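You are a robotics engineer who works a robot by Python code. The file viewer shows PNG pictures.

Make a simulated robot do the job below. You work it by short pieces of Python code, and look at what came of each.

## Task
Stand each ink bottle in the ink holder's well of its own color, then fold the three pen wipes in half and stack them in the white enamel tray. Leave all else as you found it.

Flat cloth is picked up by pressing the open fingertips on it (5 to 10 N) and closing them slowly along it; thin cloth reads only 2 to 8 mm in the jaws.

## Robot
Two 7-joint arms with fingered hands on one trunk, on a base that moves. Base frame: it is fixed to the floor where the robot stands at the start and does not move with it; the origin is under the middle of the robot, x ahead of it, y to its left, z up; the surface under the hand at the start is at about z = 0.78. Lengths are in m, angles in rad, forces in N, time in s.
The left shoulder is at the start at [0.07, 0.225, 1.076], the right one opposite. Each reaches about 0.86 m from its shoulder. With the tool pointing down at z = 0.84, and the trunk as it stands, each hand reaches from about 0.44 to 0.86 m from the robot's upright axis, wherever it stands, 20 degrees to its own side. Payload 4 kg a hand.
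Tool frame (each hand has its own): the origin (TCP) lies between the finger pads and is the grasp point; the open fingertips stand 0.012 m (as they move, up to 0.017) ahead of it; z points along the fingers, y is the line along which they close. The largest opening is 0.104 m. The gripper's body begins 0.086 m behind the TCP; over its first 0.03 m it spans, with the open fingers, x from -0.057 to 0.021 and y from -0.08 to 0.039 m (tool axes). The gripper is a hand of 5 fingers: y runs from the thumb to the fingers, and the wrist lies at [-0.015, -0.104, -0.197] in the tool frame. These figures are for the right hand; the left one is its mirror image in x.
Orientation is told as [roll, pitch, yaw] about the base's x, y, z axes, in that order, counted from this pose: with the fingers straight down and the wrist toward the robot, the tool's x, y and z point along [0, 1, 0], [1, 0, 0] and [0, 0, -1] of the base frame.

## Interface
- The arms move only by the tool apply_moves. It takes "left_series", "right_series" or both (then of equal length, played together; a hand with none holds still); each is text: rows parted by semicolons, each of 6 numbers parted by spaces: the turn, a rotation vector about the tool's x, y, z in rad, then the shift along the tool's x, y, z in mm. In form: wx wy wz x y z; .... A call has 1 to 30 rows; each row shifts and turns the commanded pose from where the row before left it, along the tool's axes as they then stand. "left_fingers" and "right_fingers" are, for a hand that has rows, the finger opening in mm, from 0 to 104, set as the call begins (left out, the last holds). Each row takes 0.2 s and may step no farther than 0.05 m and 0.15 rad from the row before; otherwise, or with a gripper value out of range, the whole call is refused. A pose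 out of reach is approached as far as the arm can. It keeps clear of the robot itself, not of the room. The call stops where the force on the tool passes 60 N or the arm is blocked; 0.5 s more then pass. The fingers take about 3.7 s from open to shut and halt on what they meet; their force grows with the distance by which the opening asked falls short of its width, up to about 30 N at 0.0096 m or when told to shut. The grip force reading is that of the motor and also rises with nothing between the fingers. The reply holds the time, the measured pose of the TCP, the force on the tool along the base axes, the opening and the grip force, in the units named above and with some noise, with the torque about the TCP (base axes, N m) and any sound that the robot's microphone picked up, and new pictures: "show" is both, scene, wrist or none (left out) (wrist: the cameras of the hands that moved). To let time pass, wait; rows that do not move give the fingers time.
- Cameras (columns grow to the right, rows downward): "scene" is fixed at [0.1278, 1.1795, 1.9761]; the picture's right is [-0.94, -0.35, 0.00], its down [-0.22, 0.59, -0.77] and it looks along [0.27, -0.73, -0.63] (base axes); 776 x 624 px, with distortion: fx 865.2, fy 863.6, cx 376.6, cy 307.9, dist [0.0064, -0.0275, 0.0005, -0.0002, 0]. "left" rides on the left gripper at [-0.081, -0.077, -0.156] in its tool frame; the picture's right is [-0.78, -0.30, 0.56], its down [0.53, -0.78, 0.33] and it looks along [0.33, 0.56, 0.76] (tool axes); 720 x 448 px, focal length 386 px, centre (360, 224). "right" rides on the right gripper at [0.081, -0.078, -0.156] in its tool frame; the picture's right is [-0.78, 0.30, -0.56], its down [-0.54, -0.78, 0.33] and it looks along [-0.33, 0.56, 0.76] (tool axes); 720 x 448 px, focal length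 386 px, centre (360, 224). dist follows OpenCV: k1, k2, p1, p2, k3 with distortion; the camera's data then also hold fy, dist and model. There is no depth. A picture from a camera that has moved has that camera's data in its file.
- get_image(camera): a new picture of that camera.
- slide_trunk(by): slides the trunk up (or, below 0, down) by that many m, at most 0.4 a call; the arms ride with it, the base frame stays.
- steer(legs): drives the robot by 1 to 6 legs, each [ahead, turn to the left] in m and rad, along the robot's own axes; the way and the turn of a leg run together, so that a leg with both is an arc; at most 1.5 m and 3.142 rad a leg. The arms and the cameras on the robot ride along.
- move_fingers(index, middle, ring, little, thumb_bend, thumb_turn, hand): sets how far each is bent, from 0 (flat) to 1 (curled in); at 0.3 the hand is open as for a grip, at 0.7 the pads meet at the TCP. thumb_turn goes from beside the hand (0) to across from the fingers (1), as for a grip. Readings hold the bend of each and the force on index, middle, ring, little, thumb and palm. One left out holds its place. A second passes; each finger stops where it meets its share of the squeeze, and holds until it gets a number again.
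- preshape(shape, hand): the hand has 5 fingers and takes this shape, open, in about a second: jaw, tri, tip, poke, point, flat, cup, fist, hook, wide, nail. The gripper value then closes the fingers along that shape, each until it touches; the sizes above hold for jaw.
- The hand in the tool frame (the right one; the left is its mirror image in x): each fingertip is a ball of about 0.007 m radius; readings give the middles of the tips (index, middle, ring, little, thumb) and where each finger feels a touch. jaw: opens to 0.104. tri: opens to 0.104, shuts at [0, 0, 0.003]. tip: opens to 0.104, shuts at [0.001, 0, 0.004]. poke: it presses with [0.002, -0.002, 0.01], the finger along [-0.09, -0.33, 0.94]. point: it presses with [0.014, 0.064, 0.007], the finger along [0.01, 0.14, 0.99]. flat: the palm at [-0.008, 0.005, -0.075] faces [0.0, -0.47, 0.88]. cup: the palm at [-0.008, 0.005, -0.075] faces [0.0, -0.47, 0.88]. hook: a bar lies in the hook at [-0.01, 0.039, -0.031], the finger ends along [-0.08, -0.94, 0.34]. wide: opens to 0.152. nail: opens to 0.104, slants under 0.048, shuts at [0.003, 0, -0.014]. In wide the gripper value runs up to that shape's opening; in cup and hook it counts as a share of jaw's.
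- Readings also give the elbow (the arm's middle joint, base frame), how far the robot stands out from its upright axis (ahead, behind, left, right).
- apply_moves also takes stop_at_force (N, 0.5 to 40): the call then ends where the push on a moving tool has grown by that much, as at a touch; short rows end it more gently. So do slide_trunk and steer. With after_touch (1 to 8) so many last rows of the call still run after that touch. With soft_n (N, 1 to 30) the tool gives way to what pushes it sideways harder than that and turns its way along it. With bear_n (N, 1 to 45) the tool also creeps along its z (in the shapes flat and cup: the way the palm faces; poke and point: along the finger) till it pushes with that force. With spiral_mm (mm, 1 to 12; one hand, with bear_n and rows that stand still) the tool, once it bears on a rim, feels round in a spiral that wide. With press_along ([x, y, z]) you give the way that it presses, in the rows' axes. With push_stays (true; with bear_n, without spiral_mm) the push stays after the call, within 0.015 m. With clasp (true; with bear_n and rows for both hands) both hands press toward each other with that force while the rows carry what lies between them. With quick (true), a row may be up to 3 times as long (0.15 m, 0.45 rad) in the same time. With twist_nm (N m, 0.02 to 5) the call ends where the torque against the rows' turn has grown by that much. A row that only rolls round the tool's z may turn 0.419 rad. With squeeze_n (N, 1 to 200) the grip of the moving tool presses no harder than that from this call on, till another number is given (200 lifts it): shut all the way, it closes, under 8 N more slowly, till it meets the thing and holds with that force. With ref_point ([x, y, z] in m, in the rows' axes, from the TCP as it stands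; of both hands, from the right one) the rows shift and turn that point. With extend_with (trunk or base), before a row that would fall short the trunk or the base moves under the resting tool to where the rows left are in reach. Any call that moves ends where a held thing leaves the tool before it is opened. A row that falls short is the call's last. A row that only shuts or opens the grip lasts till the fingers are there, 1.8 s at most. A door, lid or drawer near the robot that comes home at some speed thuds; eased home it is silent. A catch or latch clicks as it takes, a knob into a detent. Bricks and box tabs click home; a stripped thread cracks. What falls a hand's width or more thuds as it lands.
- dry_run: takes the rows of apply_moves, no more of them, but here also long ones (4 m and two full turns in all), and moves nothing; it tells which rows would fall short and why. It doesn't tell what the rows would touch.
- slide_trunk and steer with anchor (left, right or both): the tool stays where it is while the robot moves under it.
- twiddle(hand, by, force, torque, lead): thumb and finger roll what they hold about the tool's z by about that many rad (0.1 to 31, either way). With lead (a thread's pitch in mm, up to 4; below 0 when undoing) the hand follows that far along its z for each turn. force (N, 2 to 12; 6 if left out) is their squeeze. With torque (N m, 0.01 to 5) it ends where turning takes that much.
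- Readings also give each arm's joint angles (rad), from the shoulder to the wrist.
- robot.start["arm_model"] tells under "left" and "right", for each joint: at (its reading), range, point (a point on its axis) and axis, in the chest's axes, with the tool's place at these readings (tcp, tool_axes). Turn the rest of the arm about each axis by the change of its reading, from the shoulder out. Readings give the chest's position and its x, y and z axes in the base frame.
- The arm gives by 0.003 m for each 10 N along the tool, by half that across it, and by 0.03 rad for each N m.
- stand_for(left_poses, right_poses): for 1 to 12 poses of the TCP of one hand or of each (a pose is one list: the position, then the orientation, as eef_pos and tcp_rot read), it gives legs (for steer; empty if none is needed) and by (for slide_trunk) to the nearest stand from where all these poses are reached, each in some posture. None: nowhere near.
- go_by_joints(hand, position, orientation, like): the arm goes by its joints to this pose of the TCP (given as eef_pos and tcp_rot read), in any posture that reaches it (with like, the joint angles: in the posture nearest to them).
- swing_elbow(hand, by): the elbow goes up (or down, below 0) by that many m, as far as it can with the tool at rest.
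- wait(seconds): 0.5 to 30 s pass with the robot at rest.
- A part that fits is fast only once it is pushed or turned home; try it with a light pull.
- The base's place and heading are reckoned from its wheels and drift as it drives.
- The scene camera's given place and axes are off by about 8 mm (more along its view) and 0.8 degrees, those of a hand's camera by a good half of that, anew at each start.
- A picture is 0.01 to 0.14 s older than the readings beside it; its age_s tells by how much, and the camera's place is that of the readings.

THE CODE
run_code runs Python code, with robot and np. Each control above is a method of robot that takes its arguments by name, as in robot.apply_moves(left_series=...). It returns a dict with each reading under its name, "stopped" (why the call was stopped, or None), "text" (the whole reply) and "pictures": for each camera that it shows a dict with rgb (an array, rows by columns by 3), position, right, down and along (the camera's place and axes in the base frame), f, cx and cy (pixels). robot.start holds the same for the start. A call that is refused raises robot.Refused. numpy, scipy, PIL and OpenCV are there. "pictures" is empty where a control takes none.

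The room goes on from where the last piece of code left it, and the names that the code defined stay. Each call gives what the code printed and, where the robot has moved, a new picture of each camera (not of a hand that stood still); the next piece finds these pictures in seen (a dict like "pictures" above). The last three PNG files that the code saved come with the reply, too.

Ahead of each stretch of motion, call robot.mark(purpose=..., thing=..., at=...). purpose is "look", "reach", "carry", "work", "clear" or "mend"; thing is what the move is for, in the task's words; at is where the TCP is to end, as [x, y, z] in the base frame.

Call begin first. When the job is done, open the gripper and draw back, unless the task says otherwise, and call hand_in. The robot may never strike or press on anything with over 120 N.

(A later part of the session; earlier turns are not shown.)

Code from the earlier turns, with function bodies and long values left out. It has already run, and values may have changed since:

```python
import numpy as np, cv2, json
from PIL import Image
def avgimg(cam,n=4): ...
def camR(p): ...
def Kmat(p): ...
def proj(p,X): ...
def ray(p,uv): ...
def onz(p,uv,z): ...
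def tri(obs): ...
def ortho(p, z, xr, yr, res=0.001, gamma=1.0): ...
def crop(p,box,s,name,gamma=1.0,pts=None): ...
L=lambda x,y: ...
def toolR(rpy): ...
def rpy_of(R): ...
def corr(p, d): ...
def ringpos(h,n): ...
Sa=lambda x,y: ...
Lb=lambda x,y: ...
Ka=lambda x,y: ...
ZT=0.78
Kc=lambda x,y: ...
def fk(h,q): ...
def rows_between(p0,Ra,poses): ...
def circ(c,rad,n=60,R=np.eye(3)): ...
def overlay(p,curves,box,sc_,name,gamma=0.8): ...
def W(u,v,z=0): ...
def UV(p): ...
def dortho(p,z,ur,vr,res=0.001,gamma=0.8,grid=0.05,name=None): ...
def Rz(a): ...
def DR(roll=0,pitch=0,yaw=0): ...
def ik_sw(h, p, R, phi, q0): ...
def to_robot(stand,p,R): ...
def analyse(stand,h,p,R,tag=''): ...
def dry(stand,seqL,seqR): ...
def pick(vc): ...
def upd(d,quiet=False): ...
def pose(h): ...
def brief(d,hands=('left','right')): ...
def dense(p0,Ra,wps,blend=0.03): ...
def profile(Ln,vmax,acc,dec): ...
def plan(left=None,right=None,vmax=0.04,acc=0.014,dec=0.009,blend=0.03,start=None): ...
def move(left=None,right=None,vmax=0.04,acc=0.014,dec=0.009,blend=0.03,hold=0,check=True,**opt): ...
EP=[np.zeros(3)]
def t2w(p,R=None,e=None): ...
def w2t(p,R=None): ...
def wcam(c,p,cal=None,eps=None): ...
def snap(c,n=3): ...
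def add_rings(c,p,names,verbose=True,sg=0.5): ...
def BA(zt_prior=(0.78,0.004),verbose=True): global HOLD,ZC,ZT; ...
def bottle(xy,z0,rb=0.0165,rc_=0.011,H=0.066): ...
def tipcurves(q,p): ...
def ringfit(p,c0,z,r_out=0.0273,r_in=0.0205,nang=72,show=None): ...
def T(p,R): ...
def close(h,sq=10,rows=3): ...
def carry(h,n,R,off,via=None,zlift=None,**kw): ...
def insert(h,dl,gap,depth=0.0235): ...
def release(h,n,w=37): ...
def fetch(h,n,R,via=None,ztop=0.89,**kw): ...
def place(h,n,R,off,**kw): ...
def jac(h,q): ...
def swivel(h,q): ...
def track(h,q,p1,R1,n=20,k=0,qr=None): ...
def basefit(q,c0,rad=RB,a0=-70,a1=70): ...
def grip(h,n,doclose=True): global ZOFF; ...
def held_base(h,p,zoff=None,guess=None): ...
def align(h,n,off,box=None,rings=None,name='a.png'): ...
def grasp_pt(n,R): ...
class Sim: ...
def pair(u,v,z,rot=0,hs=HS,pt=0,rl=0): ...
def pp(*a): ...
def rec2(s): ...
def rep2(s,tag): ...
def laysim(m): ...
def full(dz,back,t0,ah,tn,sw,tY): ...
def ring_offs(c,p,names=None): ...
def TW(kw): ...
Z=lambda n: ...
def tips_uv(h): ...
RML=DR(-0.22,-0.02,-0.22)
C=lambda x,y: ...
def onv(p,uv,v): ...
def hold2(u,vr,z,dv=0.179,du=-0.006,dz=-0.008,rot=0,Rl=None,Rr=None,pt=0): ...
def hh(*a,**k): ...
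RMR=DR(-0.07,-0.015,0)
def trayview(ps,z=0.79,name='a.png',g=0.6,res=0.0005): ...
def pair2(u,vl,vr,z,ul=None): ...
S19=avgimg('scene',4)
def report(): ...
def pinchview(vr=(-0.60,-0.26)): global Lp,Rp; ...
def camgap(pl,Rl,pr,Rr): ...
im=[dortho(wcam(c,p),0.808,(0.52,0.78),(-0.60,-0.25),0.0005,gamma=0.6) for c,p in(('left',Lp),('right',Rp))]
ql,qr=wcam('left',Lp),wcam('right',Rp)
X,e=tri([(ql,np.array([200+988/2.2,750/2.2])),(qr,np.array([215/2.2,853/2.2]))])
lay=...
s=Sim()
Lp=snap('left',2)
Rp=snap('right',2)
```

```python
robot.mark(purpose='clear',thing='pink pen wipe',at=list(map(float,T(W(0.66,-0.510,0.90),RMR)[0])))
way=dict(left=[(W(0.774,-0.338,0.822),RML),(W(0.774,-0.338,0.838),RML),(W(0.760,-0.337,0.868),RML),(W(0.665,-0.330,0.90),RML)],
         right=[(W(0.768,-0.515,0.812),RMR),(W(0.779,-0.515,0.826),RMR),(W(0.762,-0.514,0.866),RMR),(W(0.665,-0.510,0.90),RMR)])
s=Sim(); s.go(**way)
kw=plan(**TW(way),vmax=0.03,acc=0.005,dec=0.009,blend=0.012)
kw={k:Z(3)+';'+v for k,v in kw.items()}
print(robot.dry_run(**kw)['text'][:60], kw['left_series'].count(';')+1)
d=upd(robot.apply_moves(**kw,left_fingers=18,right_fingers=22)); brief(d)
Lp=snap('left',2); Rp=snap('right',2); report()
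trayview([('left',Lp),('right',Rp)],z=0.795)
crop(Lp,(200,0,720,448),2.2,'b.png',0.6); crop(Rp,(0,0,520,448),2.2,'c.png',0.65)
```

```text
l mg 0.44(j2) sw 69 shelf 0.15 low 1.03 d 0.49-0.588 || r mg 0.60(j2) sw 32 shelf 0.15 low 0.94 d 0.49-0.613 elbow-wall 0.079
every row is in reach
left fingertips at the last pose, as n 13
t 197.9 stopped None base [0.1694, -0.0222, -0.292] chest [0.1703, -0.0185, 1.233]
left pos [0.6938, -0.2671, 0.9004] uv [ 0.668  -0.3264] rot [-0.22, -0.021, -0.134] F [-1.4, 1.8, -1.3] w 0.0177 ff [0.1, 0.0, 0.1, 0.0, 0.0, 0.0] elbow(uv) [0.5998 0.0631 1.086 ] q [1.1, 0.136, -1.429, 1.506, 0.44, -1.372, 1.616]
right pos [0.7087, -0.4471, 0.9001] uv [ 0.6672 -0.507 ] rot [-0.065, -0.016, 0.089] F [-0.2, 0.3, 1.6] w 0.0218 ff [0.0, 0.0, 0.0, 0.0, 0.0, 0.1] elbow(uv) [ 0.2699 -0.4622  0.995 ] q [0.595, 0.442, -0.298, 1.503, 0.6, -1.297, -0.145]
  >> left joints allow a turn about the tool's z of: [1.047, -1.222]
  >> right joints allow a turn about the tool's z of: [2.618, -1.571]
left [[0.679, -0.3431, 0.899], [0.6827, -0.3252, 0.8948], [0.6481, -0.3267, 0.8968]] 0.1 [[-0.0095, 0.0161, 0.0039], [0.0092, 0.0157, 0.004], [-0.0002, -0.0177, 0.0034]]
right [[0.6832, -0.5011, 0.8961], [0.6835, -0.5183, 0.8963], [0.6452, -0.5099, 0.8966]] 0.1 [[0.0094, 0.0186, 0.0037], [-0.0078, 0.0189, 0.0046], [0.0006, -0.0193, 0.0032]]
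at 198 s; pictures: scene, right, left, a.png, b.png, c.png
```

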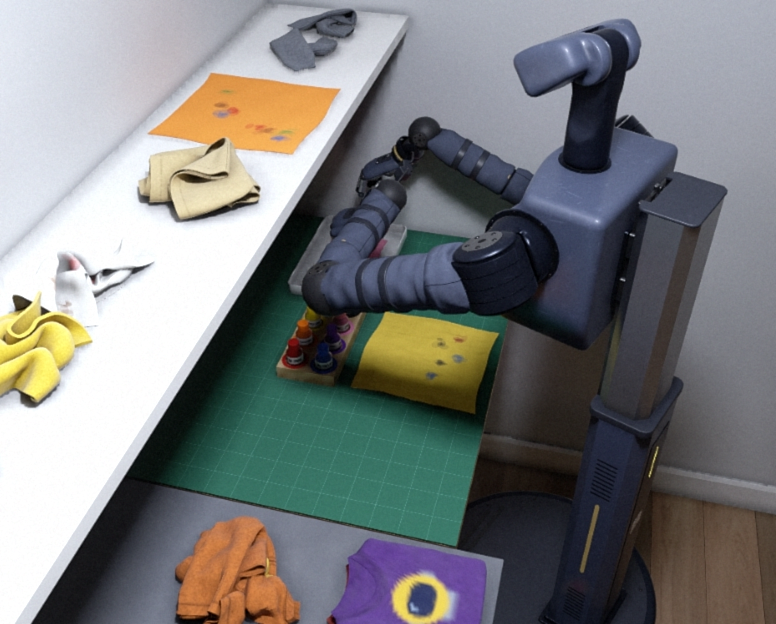

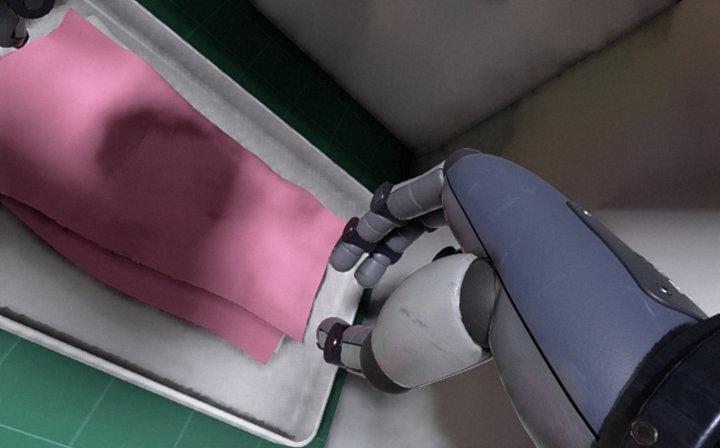

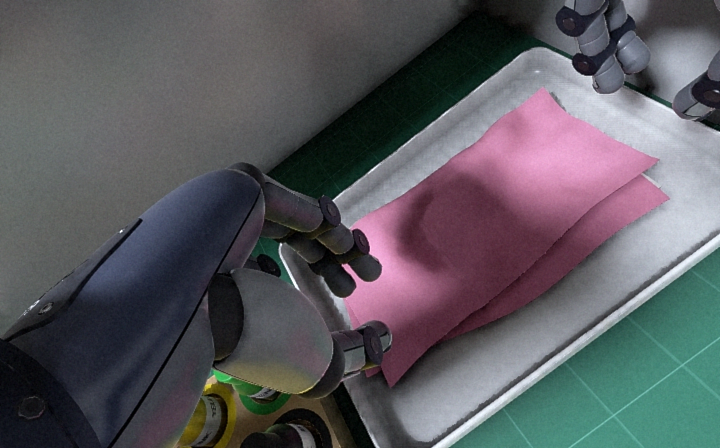

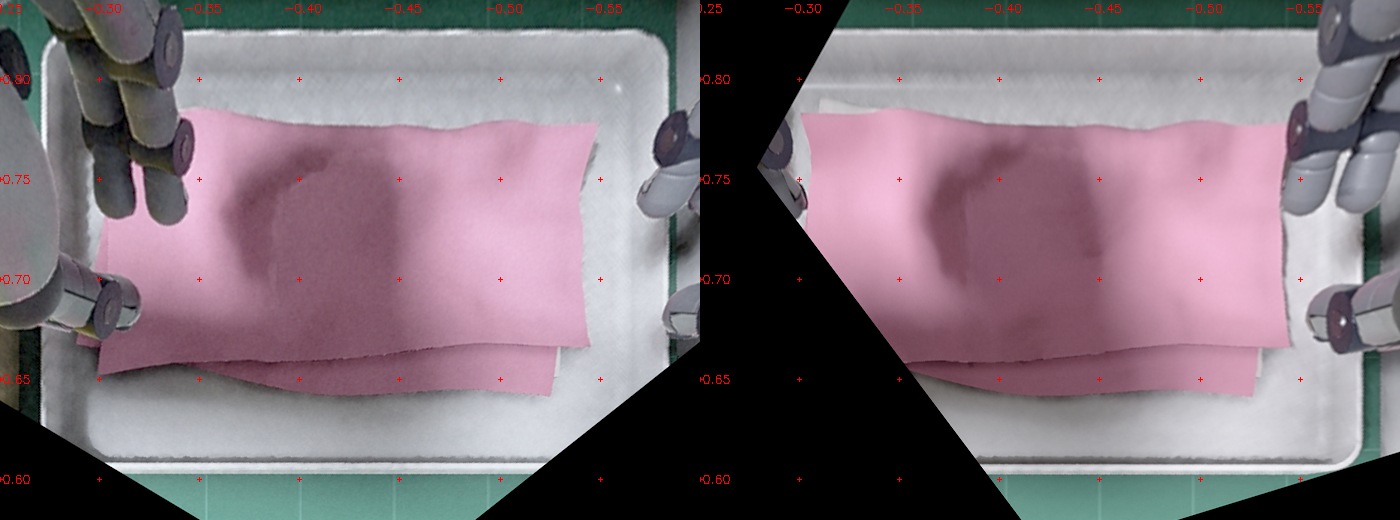

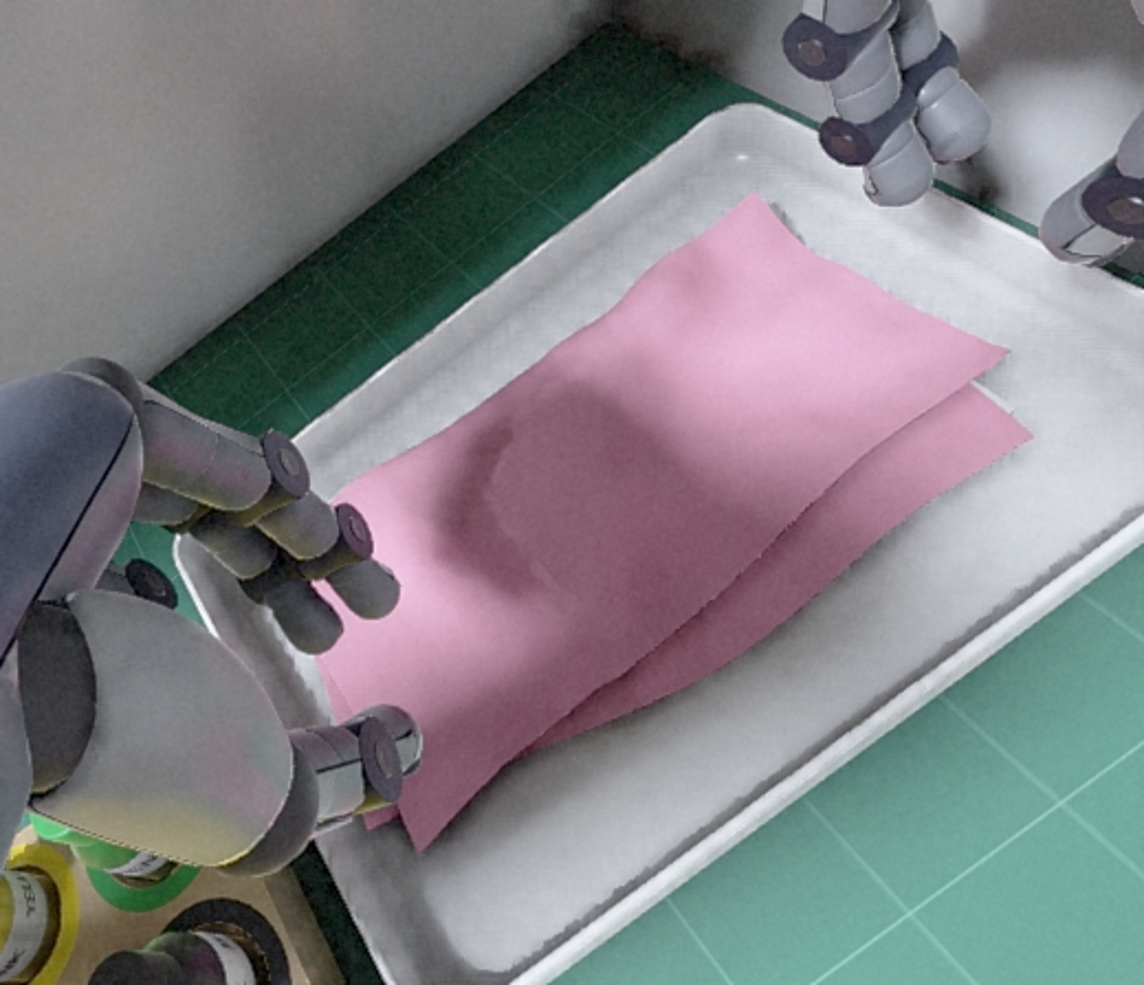

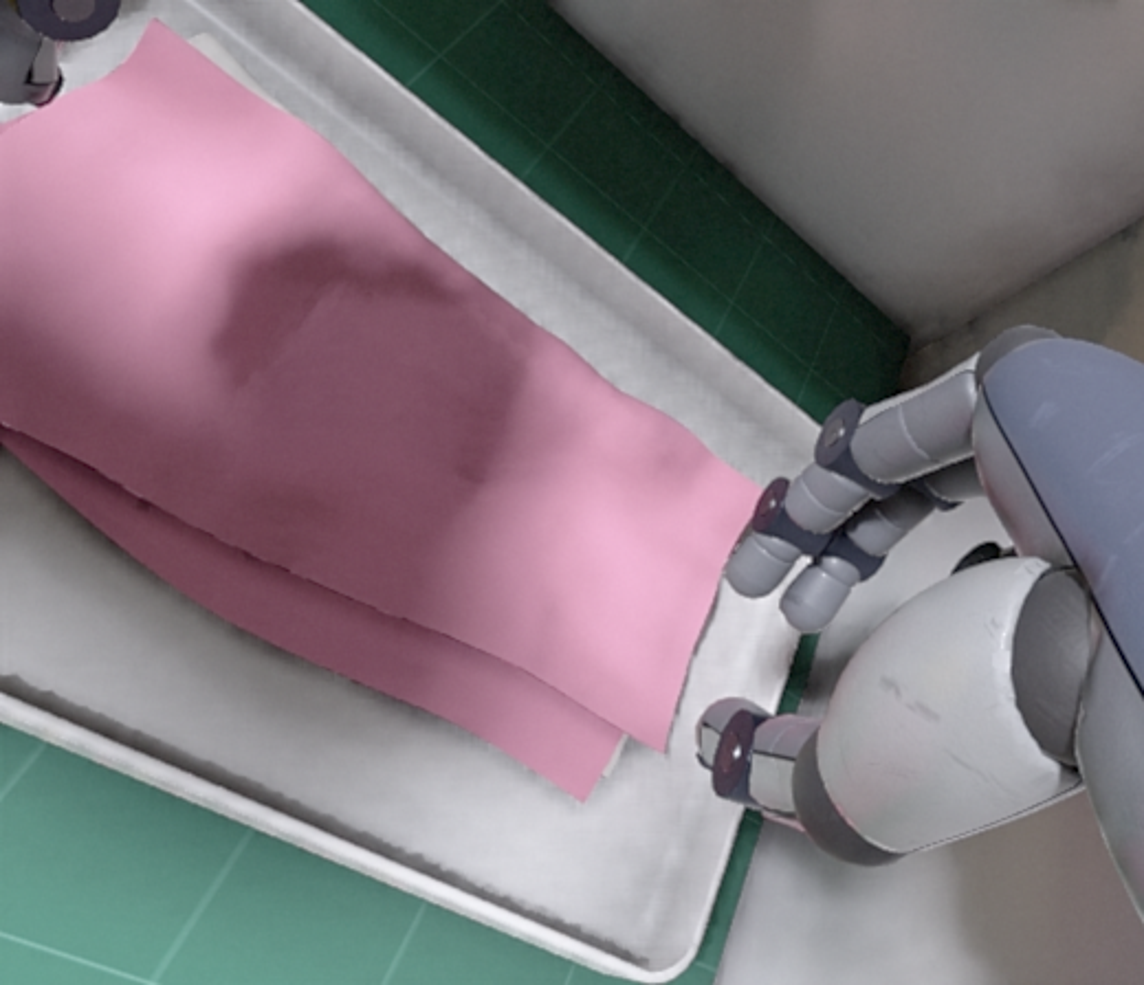

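```python
Lp=snap('left',4); Rp=snap('right',4); ql,qr=wcam('left',Lp),wcam('right',Rp)
L22,R22=Lp,Rp
def pl(x,y): return np.array([200+x/2.2,y/2.2])
def pr_(x,y): return np.array([x/2.2,y/2.2])
for n,a,b in [('top right',pl(1011,350),pr_(667,753)),('bottom right',pl(1033,436),pr_(585,802)),('white right',pl(1014,412),pr_(610,778))]:
    X,e=tri([(ql,a),(qr,b)]); print(n,UV(X),e)
for z in (0.788,0.792,0.796):
    print(z,'top left',UV(onz(ql,pl(421,851),z)),'bottom left',UV(onz(ql,pl(366,830),z)),'fold R',UV(onz(ql,pl(758,193),z)),'fold L',UV(onz(qr,pr_(156,17),z)))
crop(Lp,(600,120,700,240),8,'b.png',0.7); crop(Rp,(220,290,340,380),8,'c.png',0.7); crop(Lp,(330,300,490,410),7,'a.png',0.6)
```

```text
top right [ 0.6682 -0.5479  0.7915] [array([-0.1, -0.1]), array([-0.1,  0.1])]
bottom right [ 0.6438 -0.5292  0.7883] [array([0.1, 0.1]), array([ 0.1, -0.1])]
white right [ 0.6551 -0.5366  0.7817] [array([-0.3, -0.2]), array([-0.1,  0.3])]
0.788 top left [ 0.6548 -0.2985  0.788 ] bottom left [ 0.6711 -0.286   0.788 ] fold R [ 0.7818 -0.5541  0.788 ] fold L [ 0.7892 -0.2969  0.788 ]
0.792 top left [ 0.6537 -0.2994  0.792 ] bottom left [ 0.6697 -0.287   0.792 ] fold R [ 0.7789 -0.5513  0.792 ] fold L [ 0.7861 -0.2988  0.792 ]
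0.796 top left [ 0.6526 -0.3003  0.796 ] bottom left [ 0.6684 -0.2881  0.796 ] fold R [ 0.776  -0.5485  0.796 ] fold L [ 0.783  -0.3007  0.796 ]
at 198 s; pictures: b.png, c.png, a.png
```

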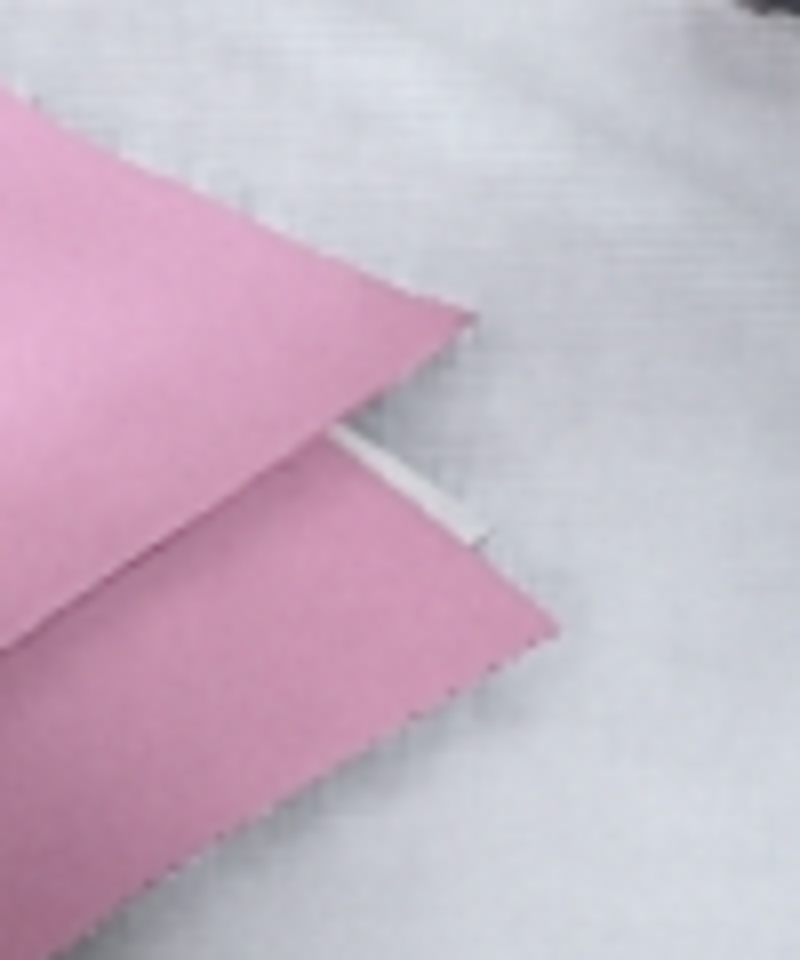

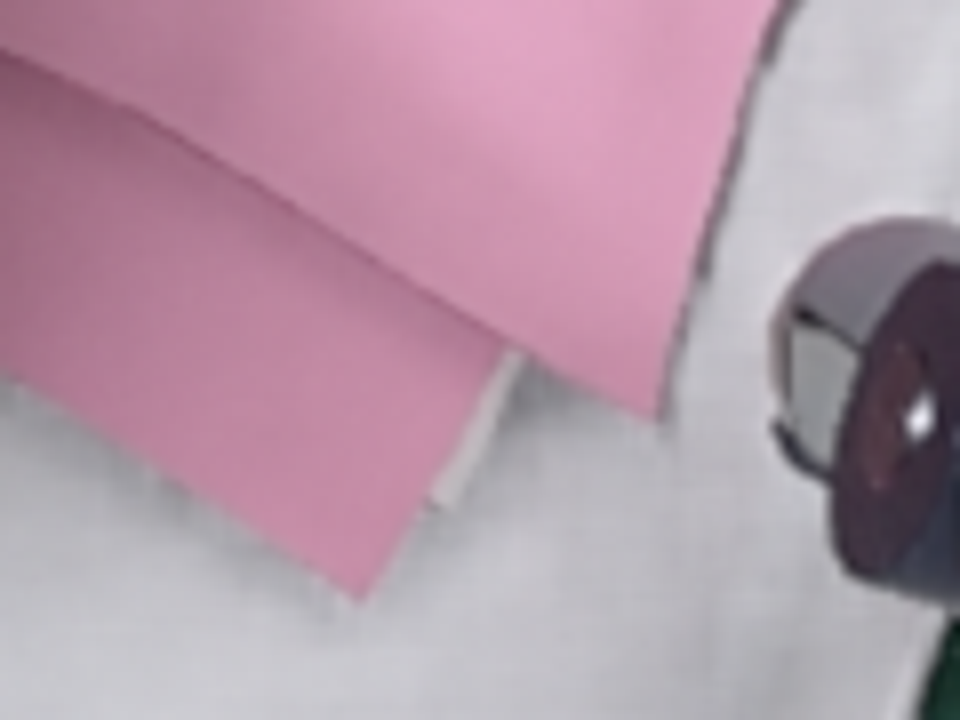

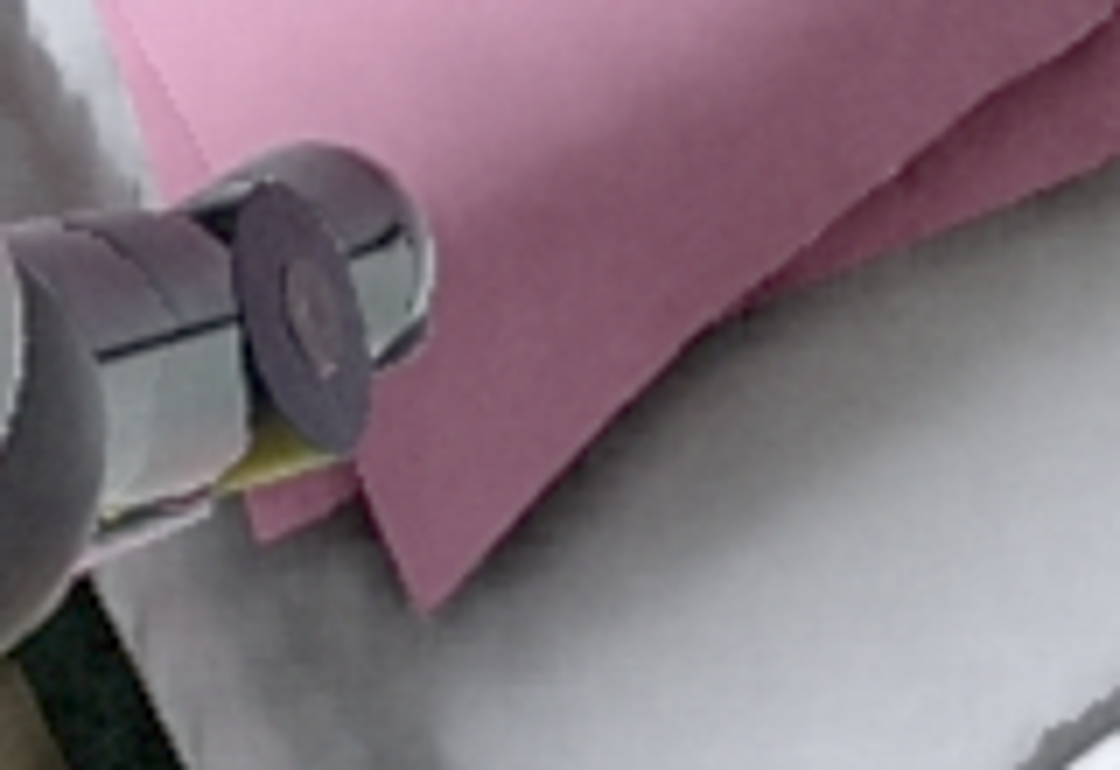

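```python
for turn in (0.29,):
  for yl,yr,dvv in ((-0.07,0.03,0.198),(-0.10,0.05,0.192)):
    print('turn',turn,yl,yr)
    RYL=DR(0,-0.02,yl-0.026); RYR=DR(0,-0.015,yr-0.026)
    vl=-0.1375+dvv/2; vr=-0.1375-dvv/2
    print('gap',camgap(W(0.465,vl,0.79),RYL,W(0.459,vr,0.79),RYR))
    s=Sim(); s.base(-0.13,turn)
    print([np.round(UV(s.pose(h)[0]),3) for h in('left','right')])
    s.go(left=[(W(0.52,vl-0.01,0.89),RYL),(W(0.465,vl,0.835),RYL),(W(0.465,vl,0.792),RYL)],right=[(W(0.53,vr-0.01,0.89),RYR),(W(0.459,vr,0.835),RYR),(W(0.459,vr,0.792),RYR)])
    s.go(left=[(W(0.465,vl,0.87),RYL),(W(0.48,vl,0.928),DR(-0.1,-0.02,-0.1))],right=[(W(0.459,vr,0.87),RYR),(W(0.475,vr,0.928),RYR)])
    s.base(0.13,-turn)
    print([np.round(UV(s.pose(h)[0]),3) for h in('left','right')])
    lay=hh((0.56,-0.512,0.922),(0.59,-0.514,0.912),(0.635,-0.515,0.902),(0.695,-0.515,0.875),(0.735,-0.515,0.840),(0.766,-0.515,0.815),Rr=RMR,dv=dvv,du=0.002,dz=0.0)
    s.go(**lay)
```

```text
turn 0.29 -0.07 0.03
gap 0.044382853339310295
 base [ 0.04  -0.002 -0.006  1.233] l mg 0.54(j2) sw 69 shelf 0.16 low 1.04 d 0.49-0.494 || r mg 0.71(j6) sw 32 shelf 0.15 low 0.94 d 0.50-0.495 elbow-wall 0.084
[array([ 0.603, -0.144,  0.901]), array([ 0.653, -0.318,  0.901])]
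               l mg 0.43(j6) sw 72 shelf 0.19 low 0.99 d 0.38-0.486 || r mg 0.36(j4) sw 28 shelf 0.16 low 0.88 d 0.34-0.483 elbow-wall 0.156
               l mg 0.36(j4) sw 72 shelf 0.23 low 1.00 d 0.34-0.395 || r mg 0.22(j4) sw 27 shelf 0.24 low 0.88 d 0.30-0.351 elbow-wall 0.175
 base [ 0.168 -0.021 -0.296  1.233] l mg 0.36(j4) sw 72 shelf 0.15 low 1.04 d 0.34-0.339 || r mg 0.22(j4) sw 27 shelf 0.21 low 0.89 d 0.30-0.300 elbow-wall 0.130
[array([ 0.578, -0.193,  0.928]), array([ 0.517, -0.382,  0.928])]
               l mg 0.34(j6) sw 71 shelf 0.15 low 1.02 d 0.35-0.575 || r mg 0.25(j4) sw 25 shelf 0.16 low 0.89 d 0.31-0.610 elbow-wall 0.064
turn 0.29 -0.1 0.05
gap 0.042684262474967684
 base [ 0.04  -0.002 -0.006  1.233] l mg 0.54(j2) sw 69 shelf 0.16 low 1.04 d 0.49-0.494 || r mg 0.71(j6) sw 32 shelf 0.15 low 0.94 d 0.50-0.495 elbow-wall 0.084
[array([ 0.603, -0.144,  0.901]), array([ 0.653, -0.318,  0.901])]
               l mg 0.45(j6) sw 72 shelf 0.19 low 0.99 d 0.38-0.486 || r mg 0.36(j4) sw 28 shelf 0.16 low 0.88 d 0.34-0.483 elbow-wall 0.156
               l mg 0.37(j4) sw 72 shelf 0.23 low 1.00 d 0.34-0.396 || r mg 0.22(j4) sw 27 shelf 0.24 low 0.88 d 0.30-0.351 elbow-wall 0.175
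 base [ 0.168 -0.021 -0.296  1.233] l mg 0.37(j4) sw 72 shelf 0.15 low 1.04 d 0.34-0.341 || r mg 0.22(j4) sw 27 shelf 0.21 low 0.89 d 0.30-0.300 elbow-wall 0.129
[array([ 0.577, -0.196,  0.928]), array([ 0.517, -0.379,  0.928])]
               l mg 0.35(j6) sw 71 shelf 0.15 low 1.02 d 0.35-0.579 || r mg 0.25(j4) sw 25 shelf 0.16 low 0.89 d 0.31-0.610 elbow-wall 0.064
at 198 s; pictures: none, as the robot has not moved
```

```python
robot.mark(purpose='reach',thing='yellow pen wipe',at=list(map(float,W(0.459,-0.236,0.792))))
d=upd(robot.steer(legs=[[-0.13,0.29]])); brief(d)
EP.append(EP[-1].copy())
Lp=snap('left',3); Rp=snap('right',3); S=snap('scene',3)
print(EP[-1]); print(ring_offs('left',Lp)); print(ring_offs('right',Rp))
im=[dortho(wcam(c,p),ZT+0.001,(0.30,0.80),(-0.35,0.05),0.001,gamma=0.7) for c,p in(('left',Lp),('right',Rp),('scene',S))]
Image.fromarray(np.hstack(im)).save('a.png')
```

```text
t 199.9 stopped None base [0.0439, 0.0043, -0.005] chest [0.0431, 0.0012, 1.233]
left pos [0.6156, -0.0863, 0.8998] uv [ 0.6058 -0.1395] rot [-0.22, -0.019, 0.155] F [-0.3, 0.0, 0.9] w 0.0177 ff [0.0, 0.0, 0.0, 0.0, 0.0, 0.0] elbow(uv) [0.4283 0.2146 1.086 ] q [1.098, 0.138, -1.428, 1.508, 0.44, -1.37, 1.614]
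right pos [0.6814, -0.255, 0.8991] uv [ 0.6567 -0.3132] rot [-0.063, -0.012, 0.381] F [0.0, -0.9, 0.1] w 0.0218 ff [0.0, 0.0, 0.0, 0.0, 0.0, 0.0] elbow(uv) [ 0.2626 -0.3843  0.995 ] q [0.597, 0.44, -0.3, 1.499, 0.6, -1.297, -0.147]
[-0.0018 -0.0027 -0.0013]
[('yellow', array([ 0.9, -0. ]), 112), ('green', array([ 1.1, -0. ]), 103), ('purple', array([ 1.1, -0.7]), 92), ('pink', array([ 0.6, -0.4]), 112), ('black', array([ 0.9, -0.3]), 81)]
[('orange', array([-0.8,  0.4]), 88), ('yellow', array([-0.5,  0.5]), 110), ('green', array([-0. ,  0.5]), 110), ('pink', array([-0.3,  0.2]), 120), ('black', array([-0.1,  0.3]), 76)]
at 200 s; pictures: scene, right, left, a.png
```

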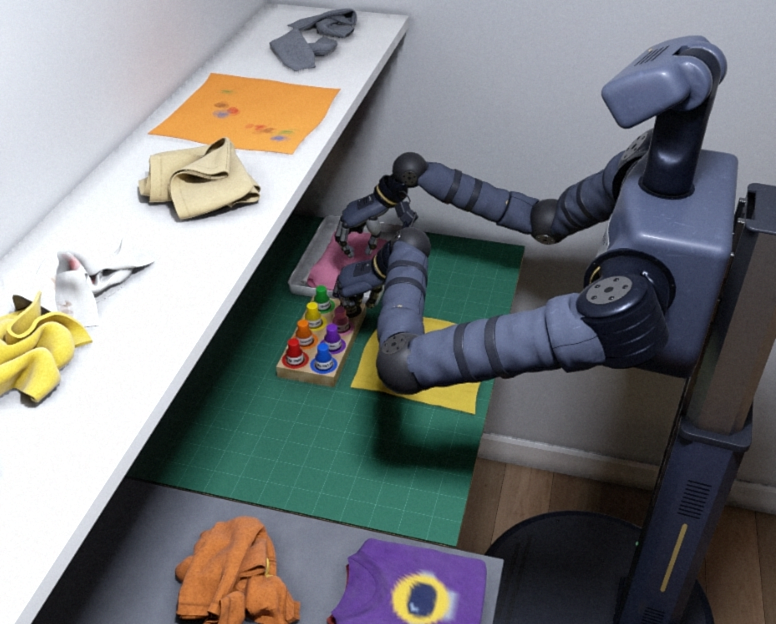

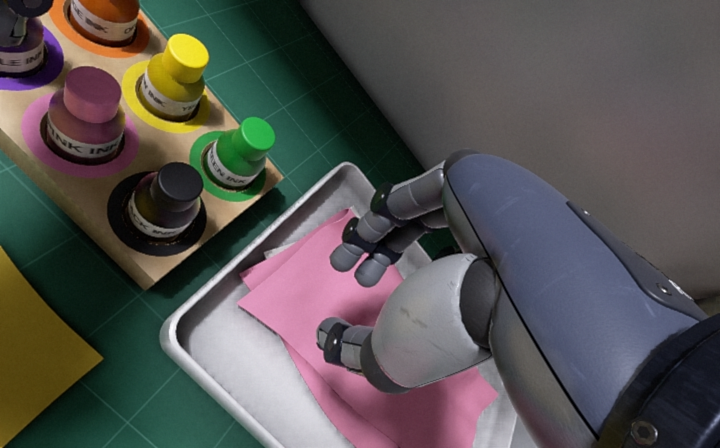

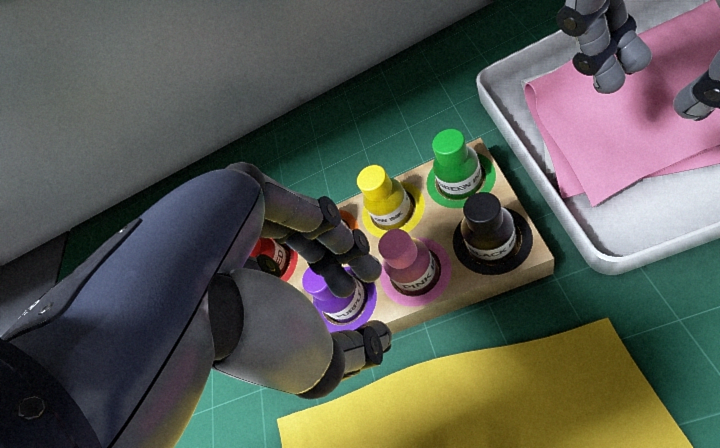

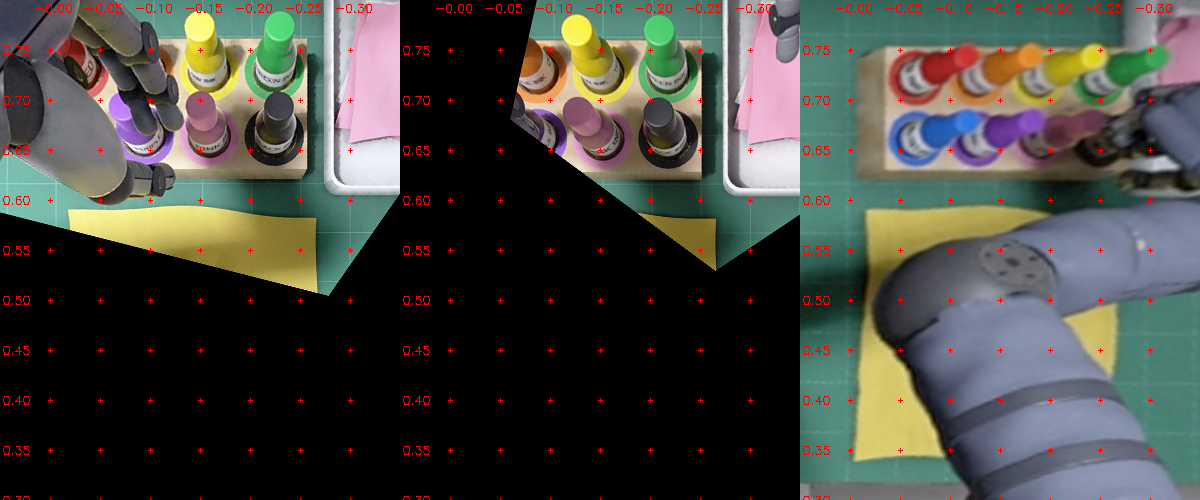

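```python
EP[-1][:2]-=np.array([0.0003,0.0])
RYL=DR(0,-0.02,-0.085); RYR=DR(0,-0.015,0.0)
print('gap',camgap(W(0.465,-0.040,0.79),RYL,W(0.458,-0.238,0.79),RYR))
way=dict(left=[(W(0.52,-0.070,0.885),DR(-0.08,-0.02,-0.04)),(W(0.465,-0.040,0.850),RYL),(W(0.465,-0.040,0.825),RYL)],
         right=[(W(0.53,-0.264,0.885),DR(-0.02,-0.015,0.1)),(W(0.458,-0.238,0.850),RYR),(W(0.458,-0.238,0.825),RYR)])
s=Sim(); s.go(**way)
d=move(**TW(way),vmax=0.04,left_fingers=50,right_fingers=50)
Lp=snap('left',3); Rp=snap('right',3); S=snap('scene',3); report()
im=[dortho(wcam(c,p),ZT+0.001,(0.30,0.64),(-0.31,0.03),0.0005,gamma=0.7) for c,p in(('left',Lp),('right',Rp))]
Image.fromarray(np.hstack(im)).save('a.png')
dortho(wcam('scene',S19),ZT+0.001,(0.30,0.64),(-0.31,0.03),0.0005,gamma=0.7,name='b.png');
```

```text
gap 0.04309956159522781
               l mg 0.40(j6) sw 72 shelf 0.19 low 1.00 d 0.38-0.485 || r mg 0.32(j4) sw 28 shelf 0.16 low 0.88 d 0.33-0.483 elbow-wall 0.155
t 202.3 stopped None base [0.0438, 0.0043, -0.005] chest [0.042, 0.0018, 1.2335]
left pos [0.4682, 0.0041, 0.8254] uv [ 0.4668 -0.0366] rot [0.003, -0.019, 0.004] F [-0.4, 0.6, -0.7] w 0.0474 ff [0.1, 0.0, 0.0, 0.0, 0.0, 0.1] elbow(uv) [0.396  0.2937 1.05  ] q [0.955, 0.374, -1.669, 1.972, 0.253, -1.58, 1.67]
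right pos [0.4784, -0.1935, 0.8253] uv [ 0.4598 -0.2343] rot [-0.002, -0.016, 0.091] F [0.8, 0.3, 0.8] w 0.0478 ff [0.0, 0.1, 0.1, 0.0, 0.0, 0.0] elbow(uv) [ 0.077  -0.3601  0.929 ] q [-0.072, 0.419, -0.298, 2.161, 0.148, -1.316, 0.391]
  >> left joints allow a turn about the tool's z of: [1.396, -1.396]
  >> right joints allow a turn about the tool's z of: [1.222, -4.189]
left [[0.4952, -0.0512, 0.8223], [0.4974, -0.0341, 0.8216], [0.4316, -0.0367, 0.8215]] 0.1 [[-0.009, 0.0316, 0.0037], [0.0082, 0.0323, 0.0044], [0.0001, -0.033, 0.0033]]
right [[0.4893, -0.2282, 0.8218], [0.4892, -0.2454, 0.8219], [0.4248, -0.2368, 0.8216]] 0.1 [[0.009, 0.0321, 0.004], [-0.0082, 0.032, 0.0039], [0.0006, -0.0324, 0.0032]]
at 202 s; pictures: scene, right, left, a.png, b.png
```

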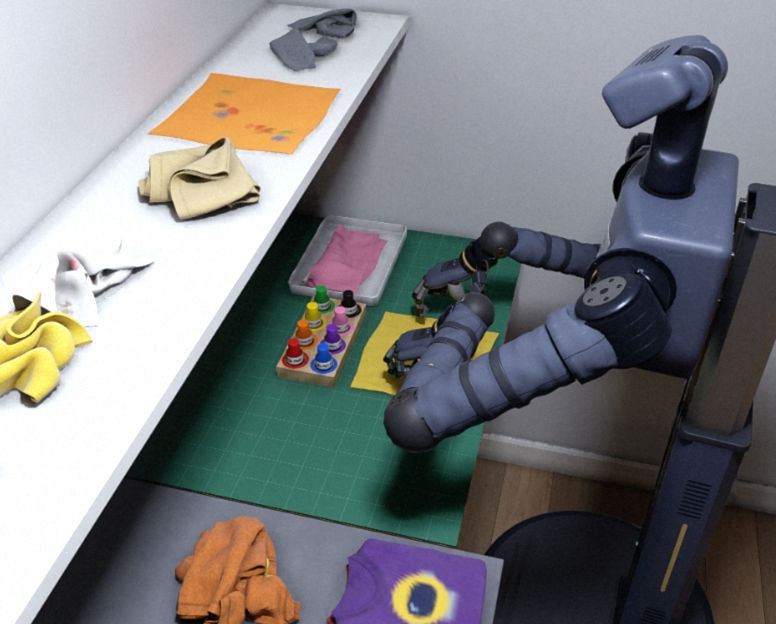

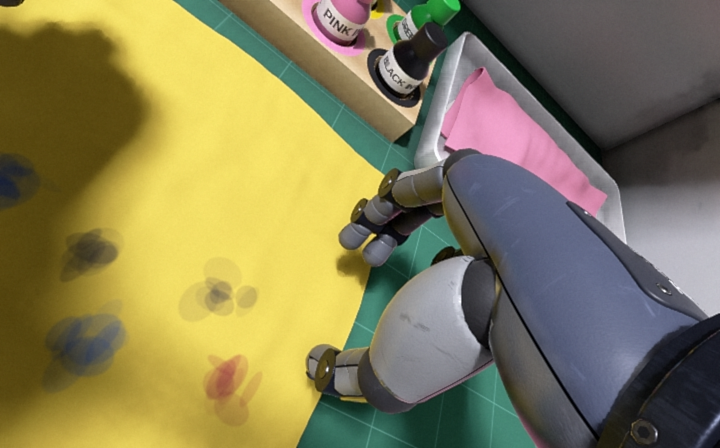

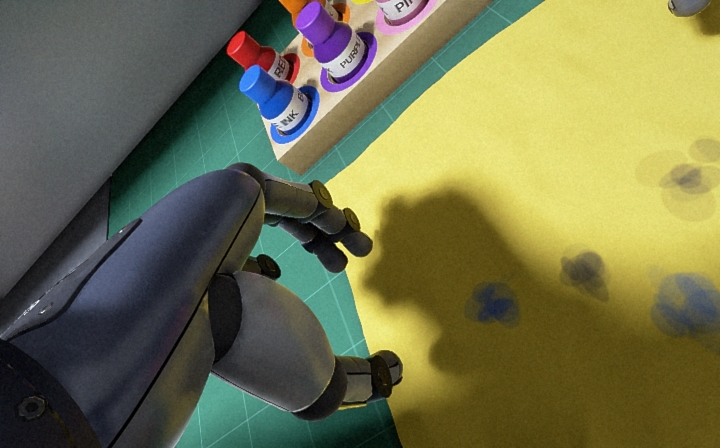

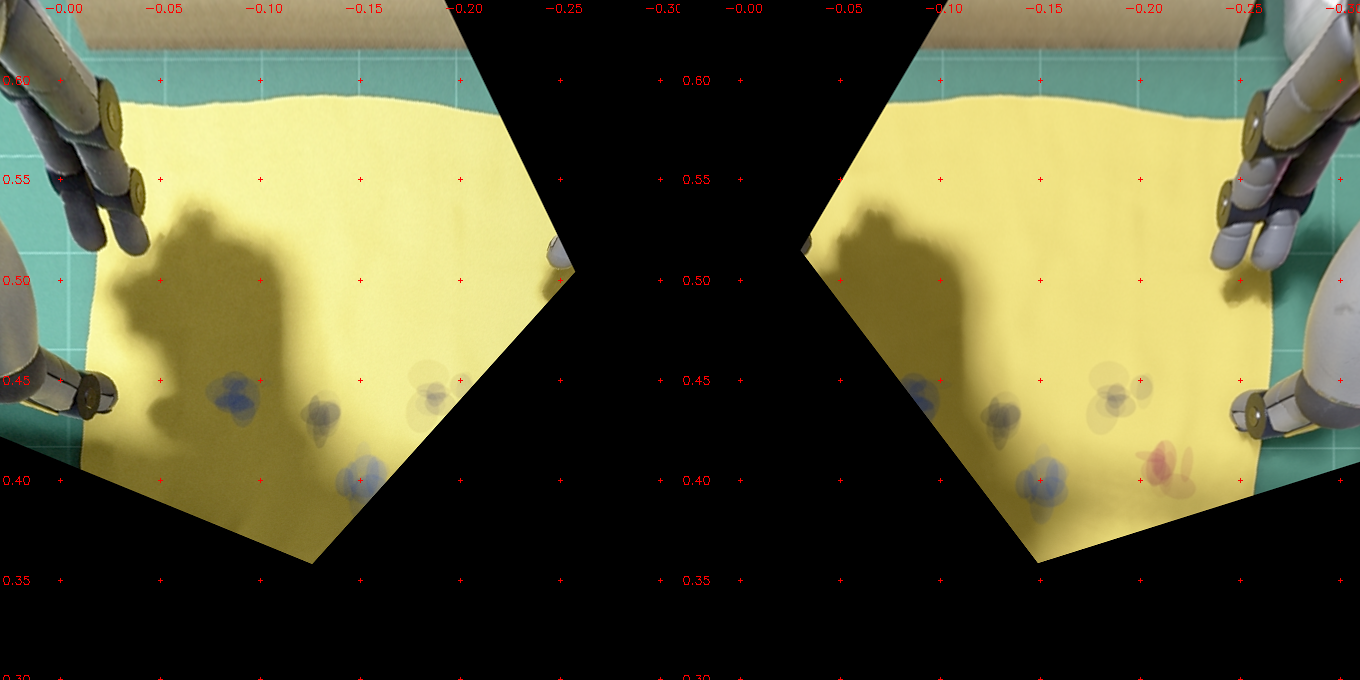

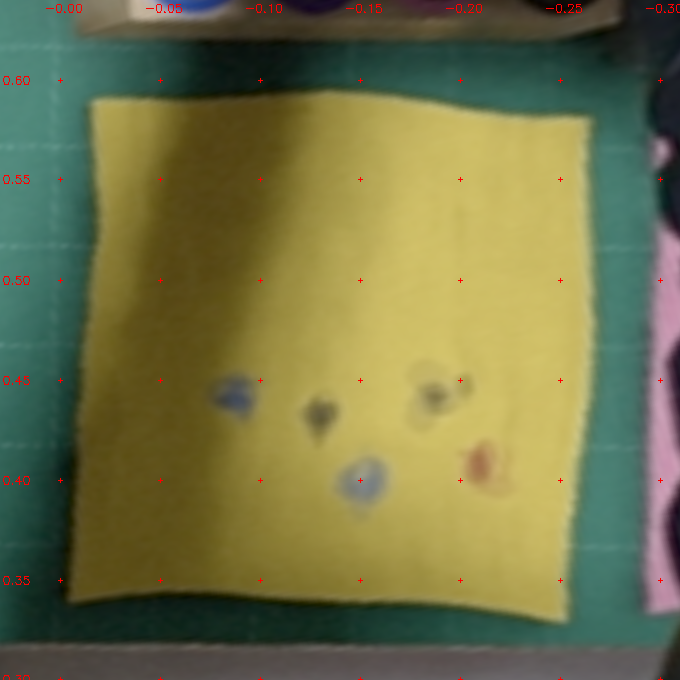

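```python
way=dict(left=[(W(0.4645,-0.040,0.795),RYL)],right=[(W(0.4565,-0.238,0.795),RYR)])
d=move(**TW(way),vmax=0.014,left_fingers=56,right_fingers=56)
d=upd(robot.apply_moves(left_series=Z(6),right_series=Z(6),bear_n=8,squeeze_n=22)); brief(d)
print(d['left_mean force'],d['right_mean force'])
report()
def yview(name='a.png'):
    global Lp,Rp
    Lp=snap('left',2); Rp=snap('right',2)
    im=[dortho(wcam(c,p),ZT+0.001,(0.31,0.63),(-0.31,0.03),0.0005,gamma=0.7) for c,p in(('left',Lp),('right',Rp))]
    Image.fromarray(np.hstack(im)).save(name)
yview()
```

```text
t 203.3 stopped None base [0.0438, 0.0043, -0.005] chest [0.0421, 0.0016, 1.2328]
left pos [0.4682, 0.0036, 0.7951] uv [ 0.4667 -0.0371] rot [-0.005, -0.021, 0.003] F [-2.3, -0.6, -0.6] w 0.0549 ff [0.1, 0.2, 0.0, 0.0, 0.1, 0.0] elbow(uv) [0.39   0.2932 1.04  ] q [0.922, 0.368, -1.709, 1.908, 0.204, -1.511, 1.698]
right pos [0.4778, -0.194, 0.7949] uv [ 0.4591 -0.2348] rot [0.0, -0.016, 0.084] F [-0.2, -0.8, -0.2] w 0.0542 ff [0.0, 0.0, 0.0, 0.1, 0.1, 0.0] elbow(uv) [ 0.0674 -0.3552  0.927 ] q [-0.105, 0.407, -0.309, 2.091, 0.115, -1.223, 0.396]
  >> left joints allow a turn about the tool's z of: [1.571, -1.571]
  >> right joints allow a turn about the tool's z of: [1.047, -4.014]
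t 205.0 stopped None base [0.0438, 0.0043, -0.005] chest [0.0409, 0.0021, 1.2328]
left pos [0.4685, 0.0032, 0.7921] uv [ 0.467  -0.0375] rot [-0.007, -0.017, 0.002] F [-2.0, 0.4, 6.6] w 0.0553 ff [0.1, 0.0, 0.0, 0.0, 0.0, 0.1] elbow(uv) [0.3889 0.2923 1.039 ] q [0.915, 0.367, -1.705, 1.894, 0.204, -1.497, 1.691]
right pos [0.4784, -0.1937, 0.7922] uv [ 0.4598 -0.2345] rot [-0.002, -0.014, 0.084] F [0.2, -1.2, 6.9] w 0.0554 ff [0.1, 0.0, 0.0, 0.0, 0.1, 0.0] elbow(uv) [ 0.0674 -0.3552  0.927 ] q [-0.103, 0.405, -0.311, 2.079, 0.115, -1.215, 0.394]
  >> left joints allow a turn about the tool's z of: [1.571, -1.571]
  >> right joints allow a turn about the tool's z of: [1.047, -4.014]
[-2.09, -0.12, 6.2] [-0.04, -1.06, 6.42]
left [[0.4983, -0.0523, 0.789], [0.5001, -0.0349, 0.7885], [0.4294, -0.0359, 0.7896]] 0.0 [[-0.0088, 0.0345, 0.0037], [0.0087, 0.0348, 0.0041], [0.0016, -0.0355, 0.0019]]
right [[0.4922, -0.2283, 0.7886], [0.4926, -0.2463, 0.7879], [0.4212, -0.2388, 0.7894]] 0.0 [[0.0094, 0.035, 0.0041], [-0.0086, 0.0354, 0.0048], [-0.0014, -0.036, 0.0023]]
at 205 s; pictures: scene, right, left, a.png
```

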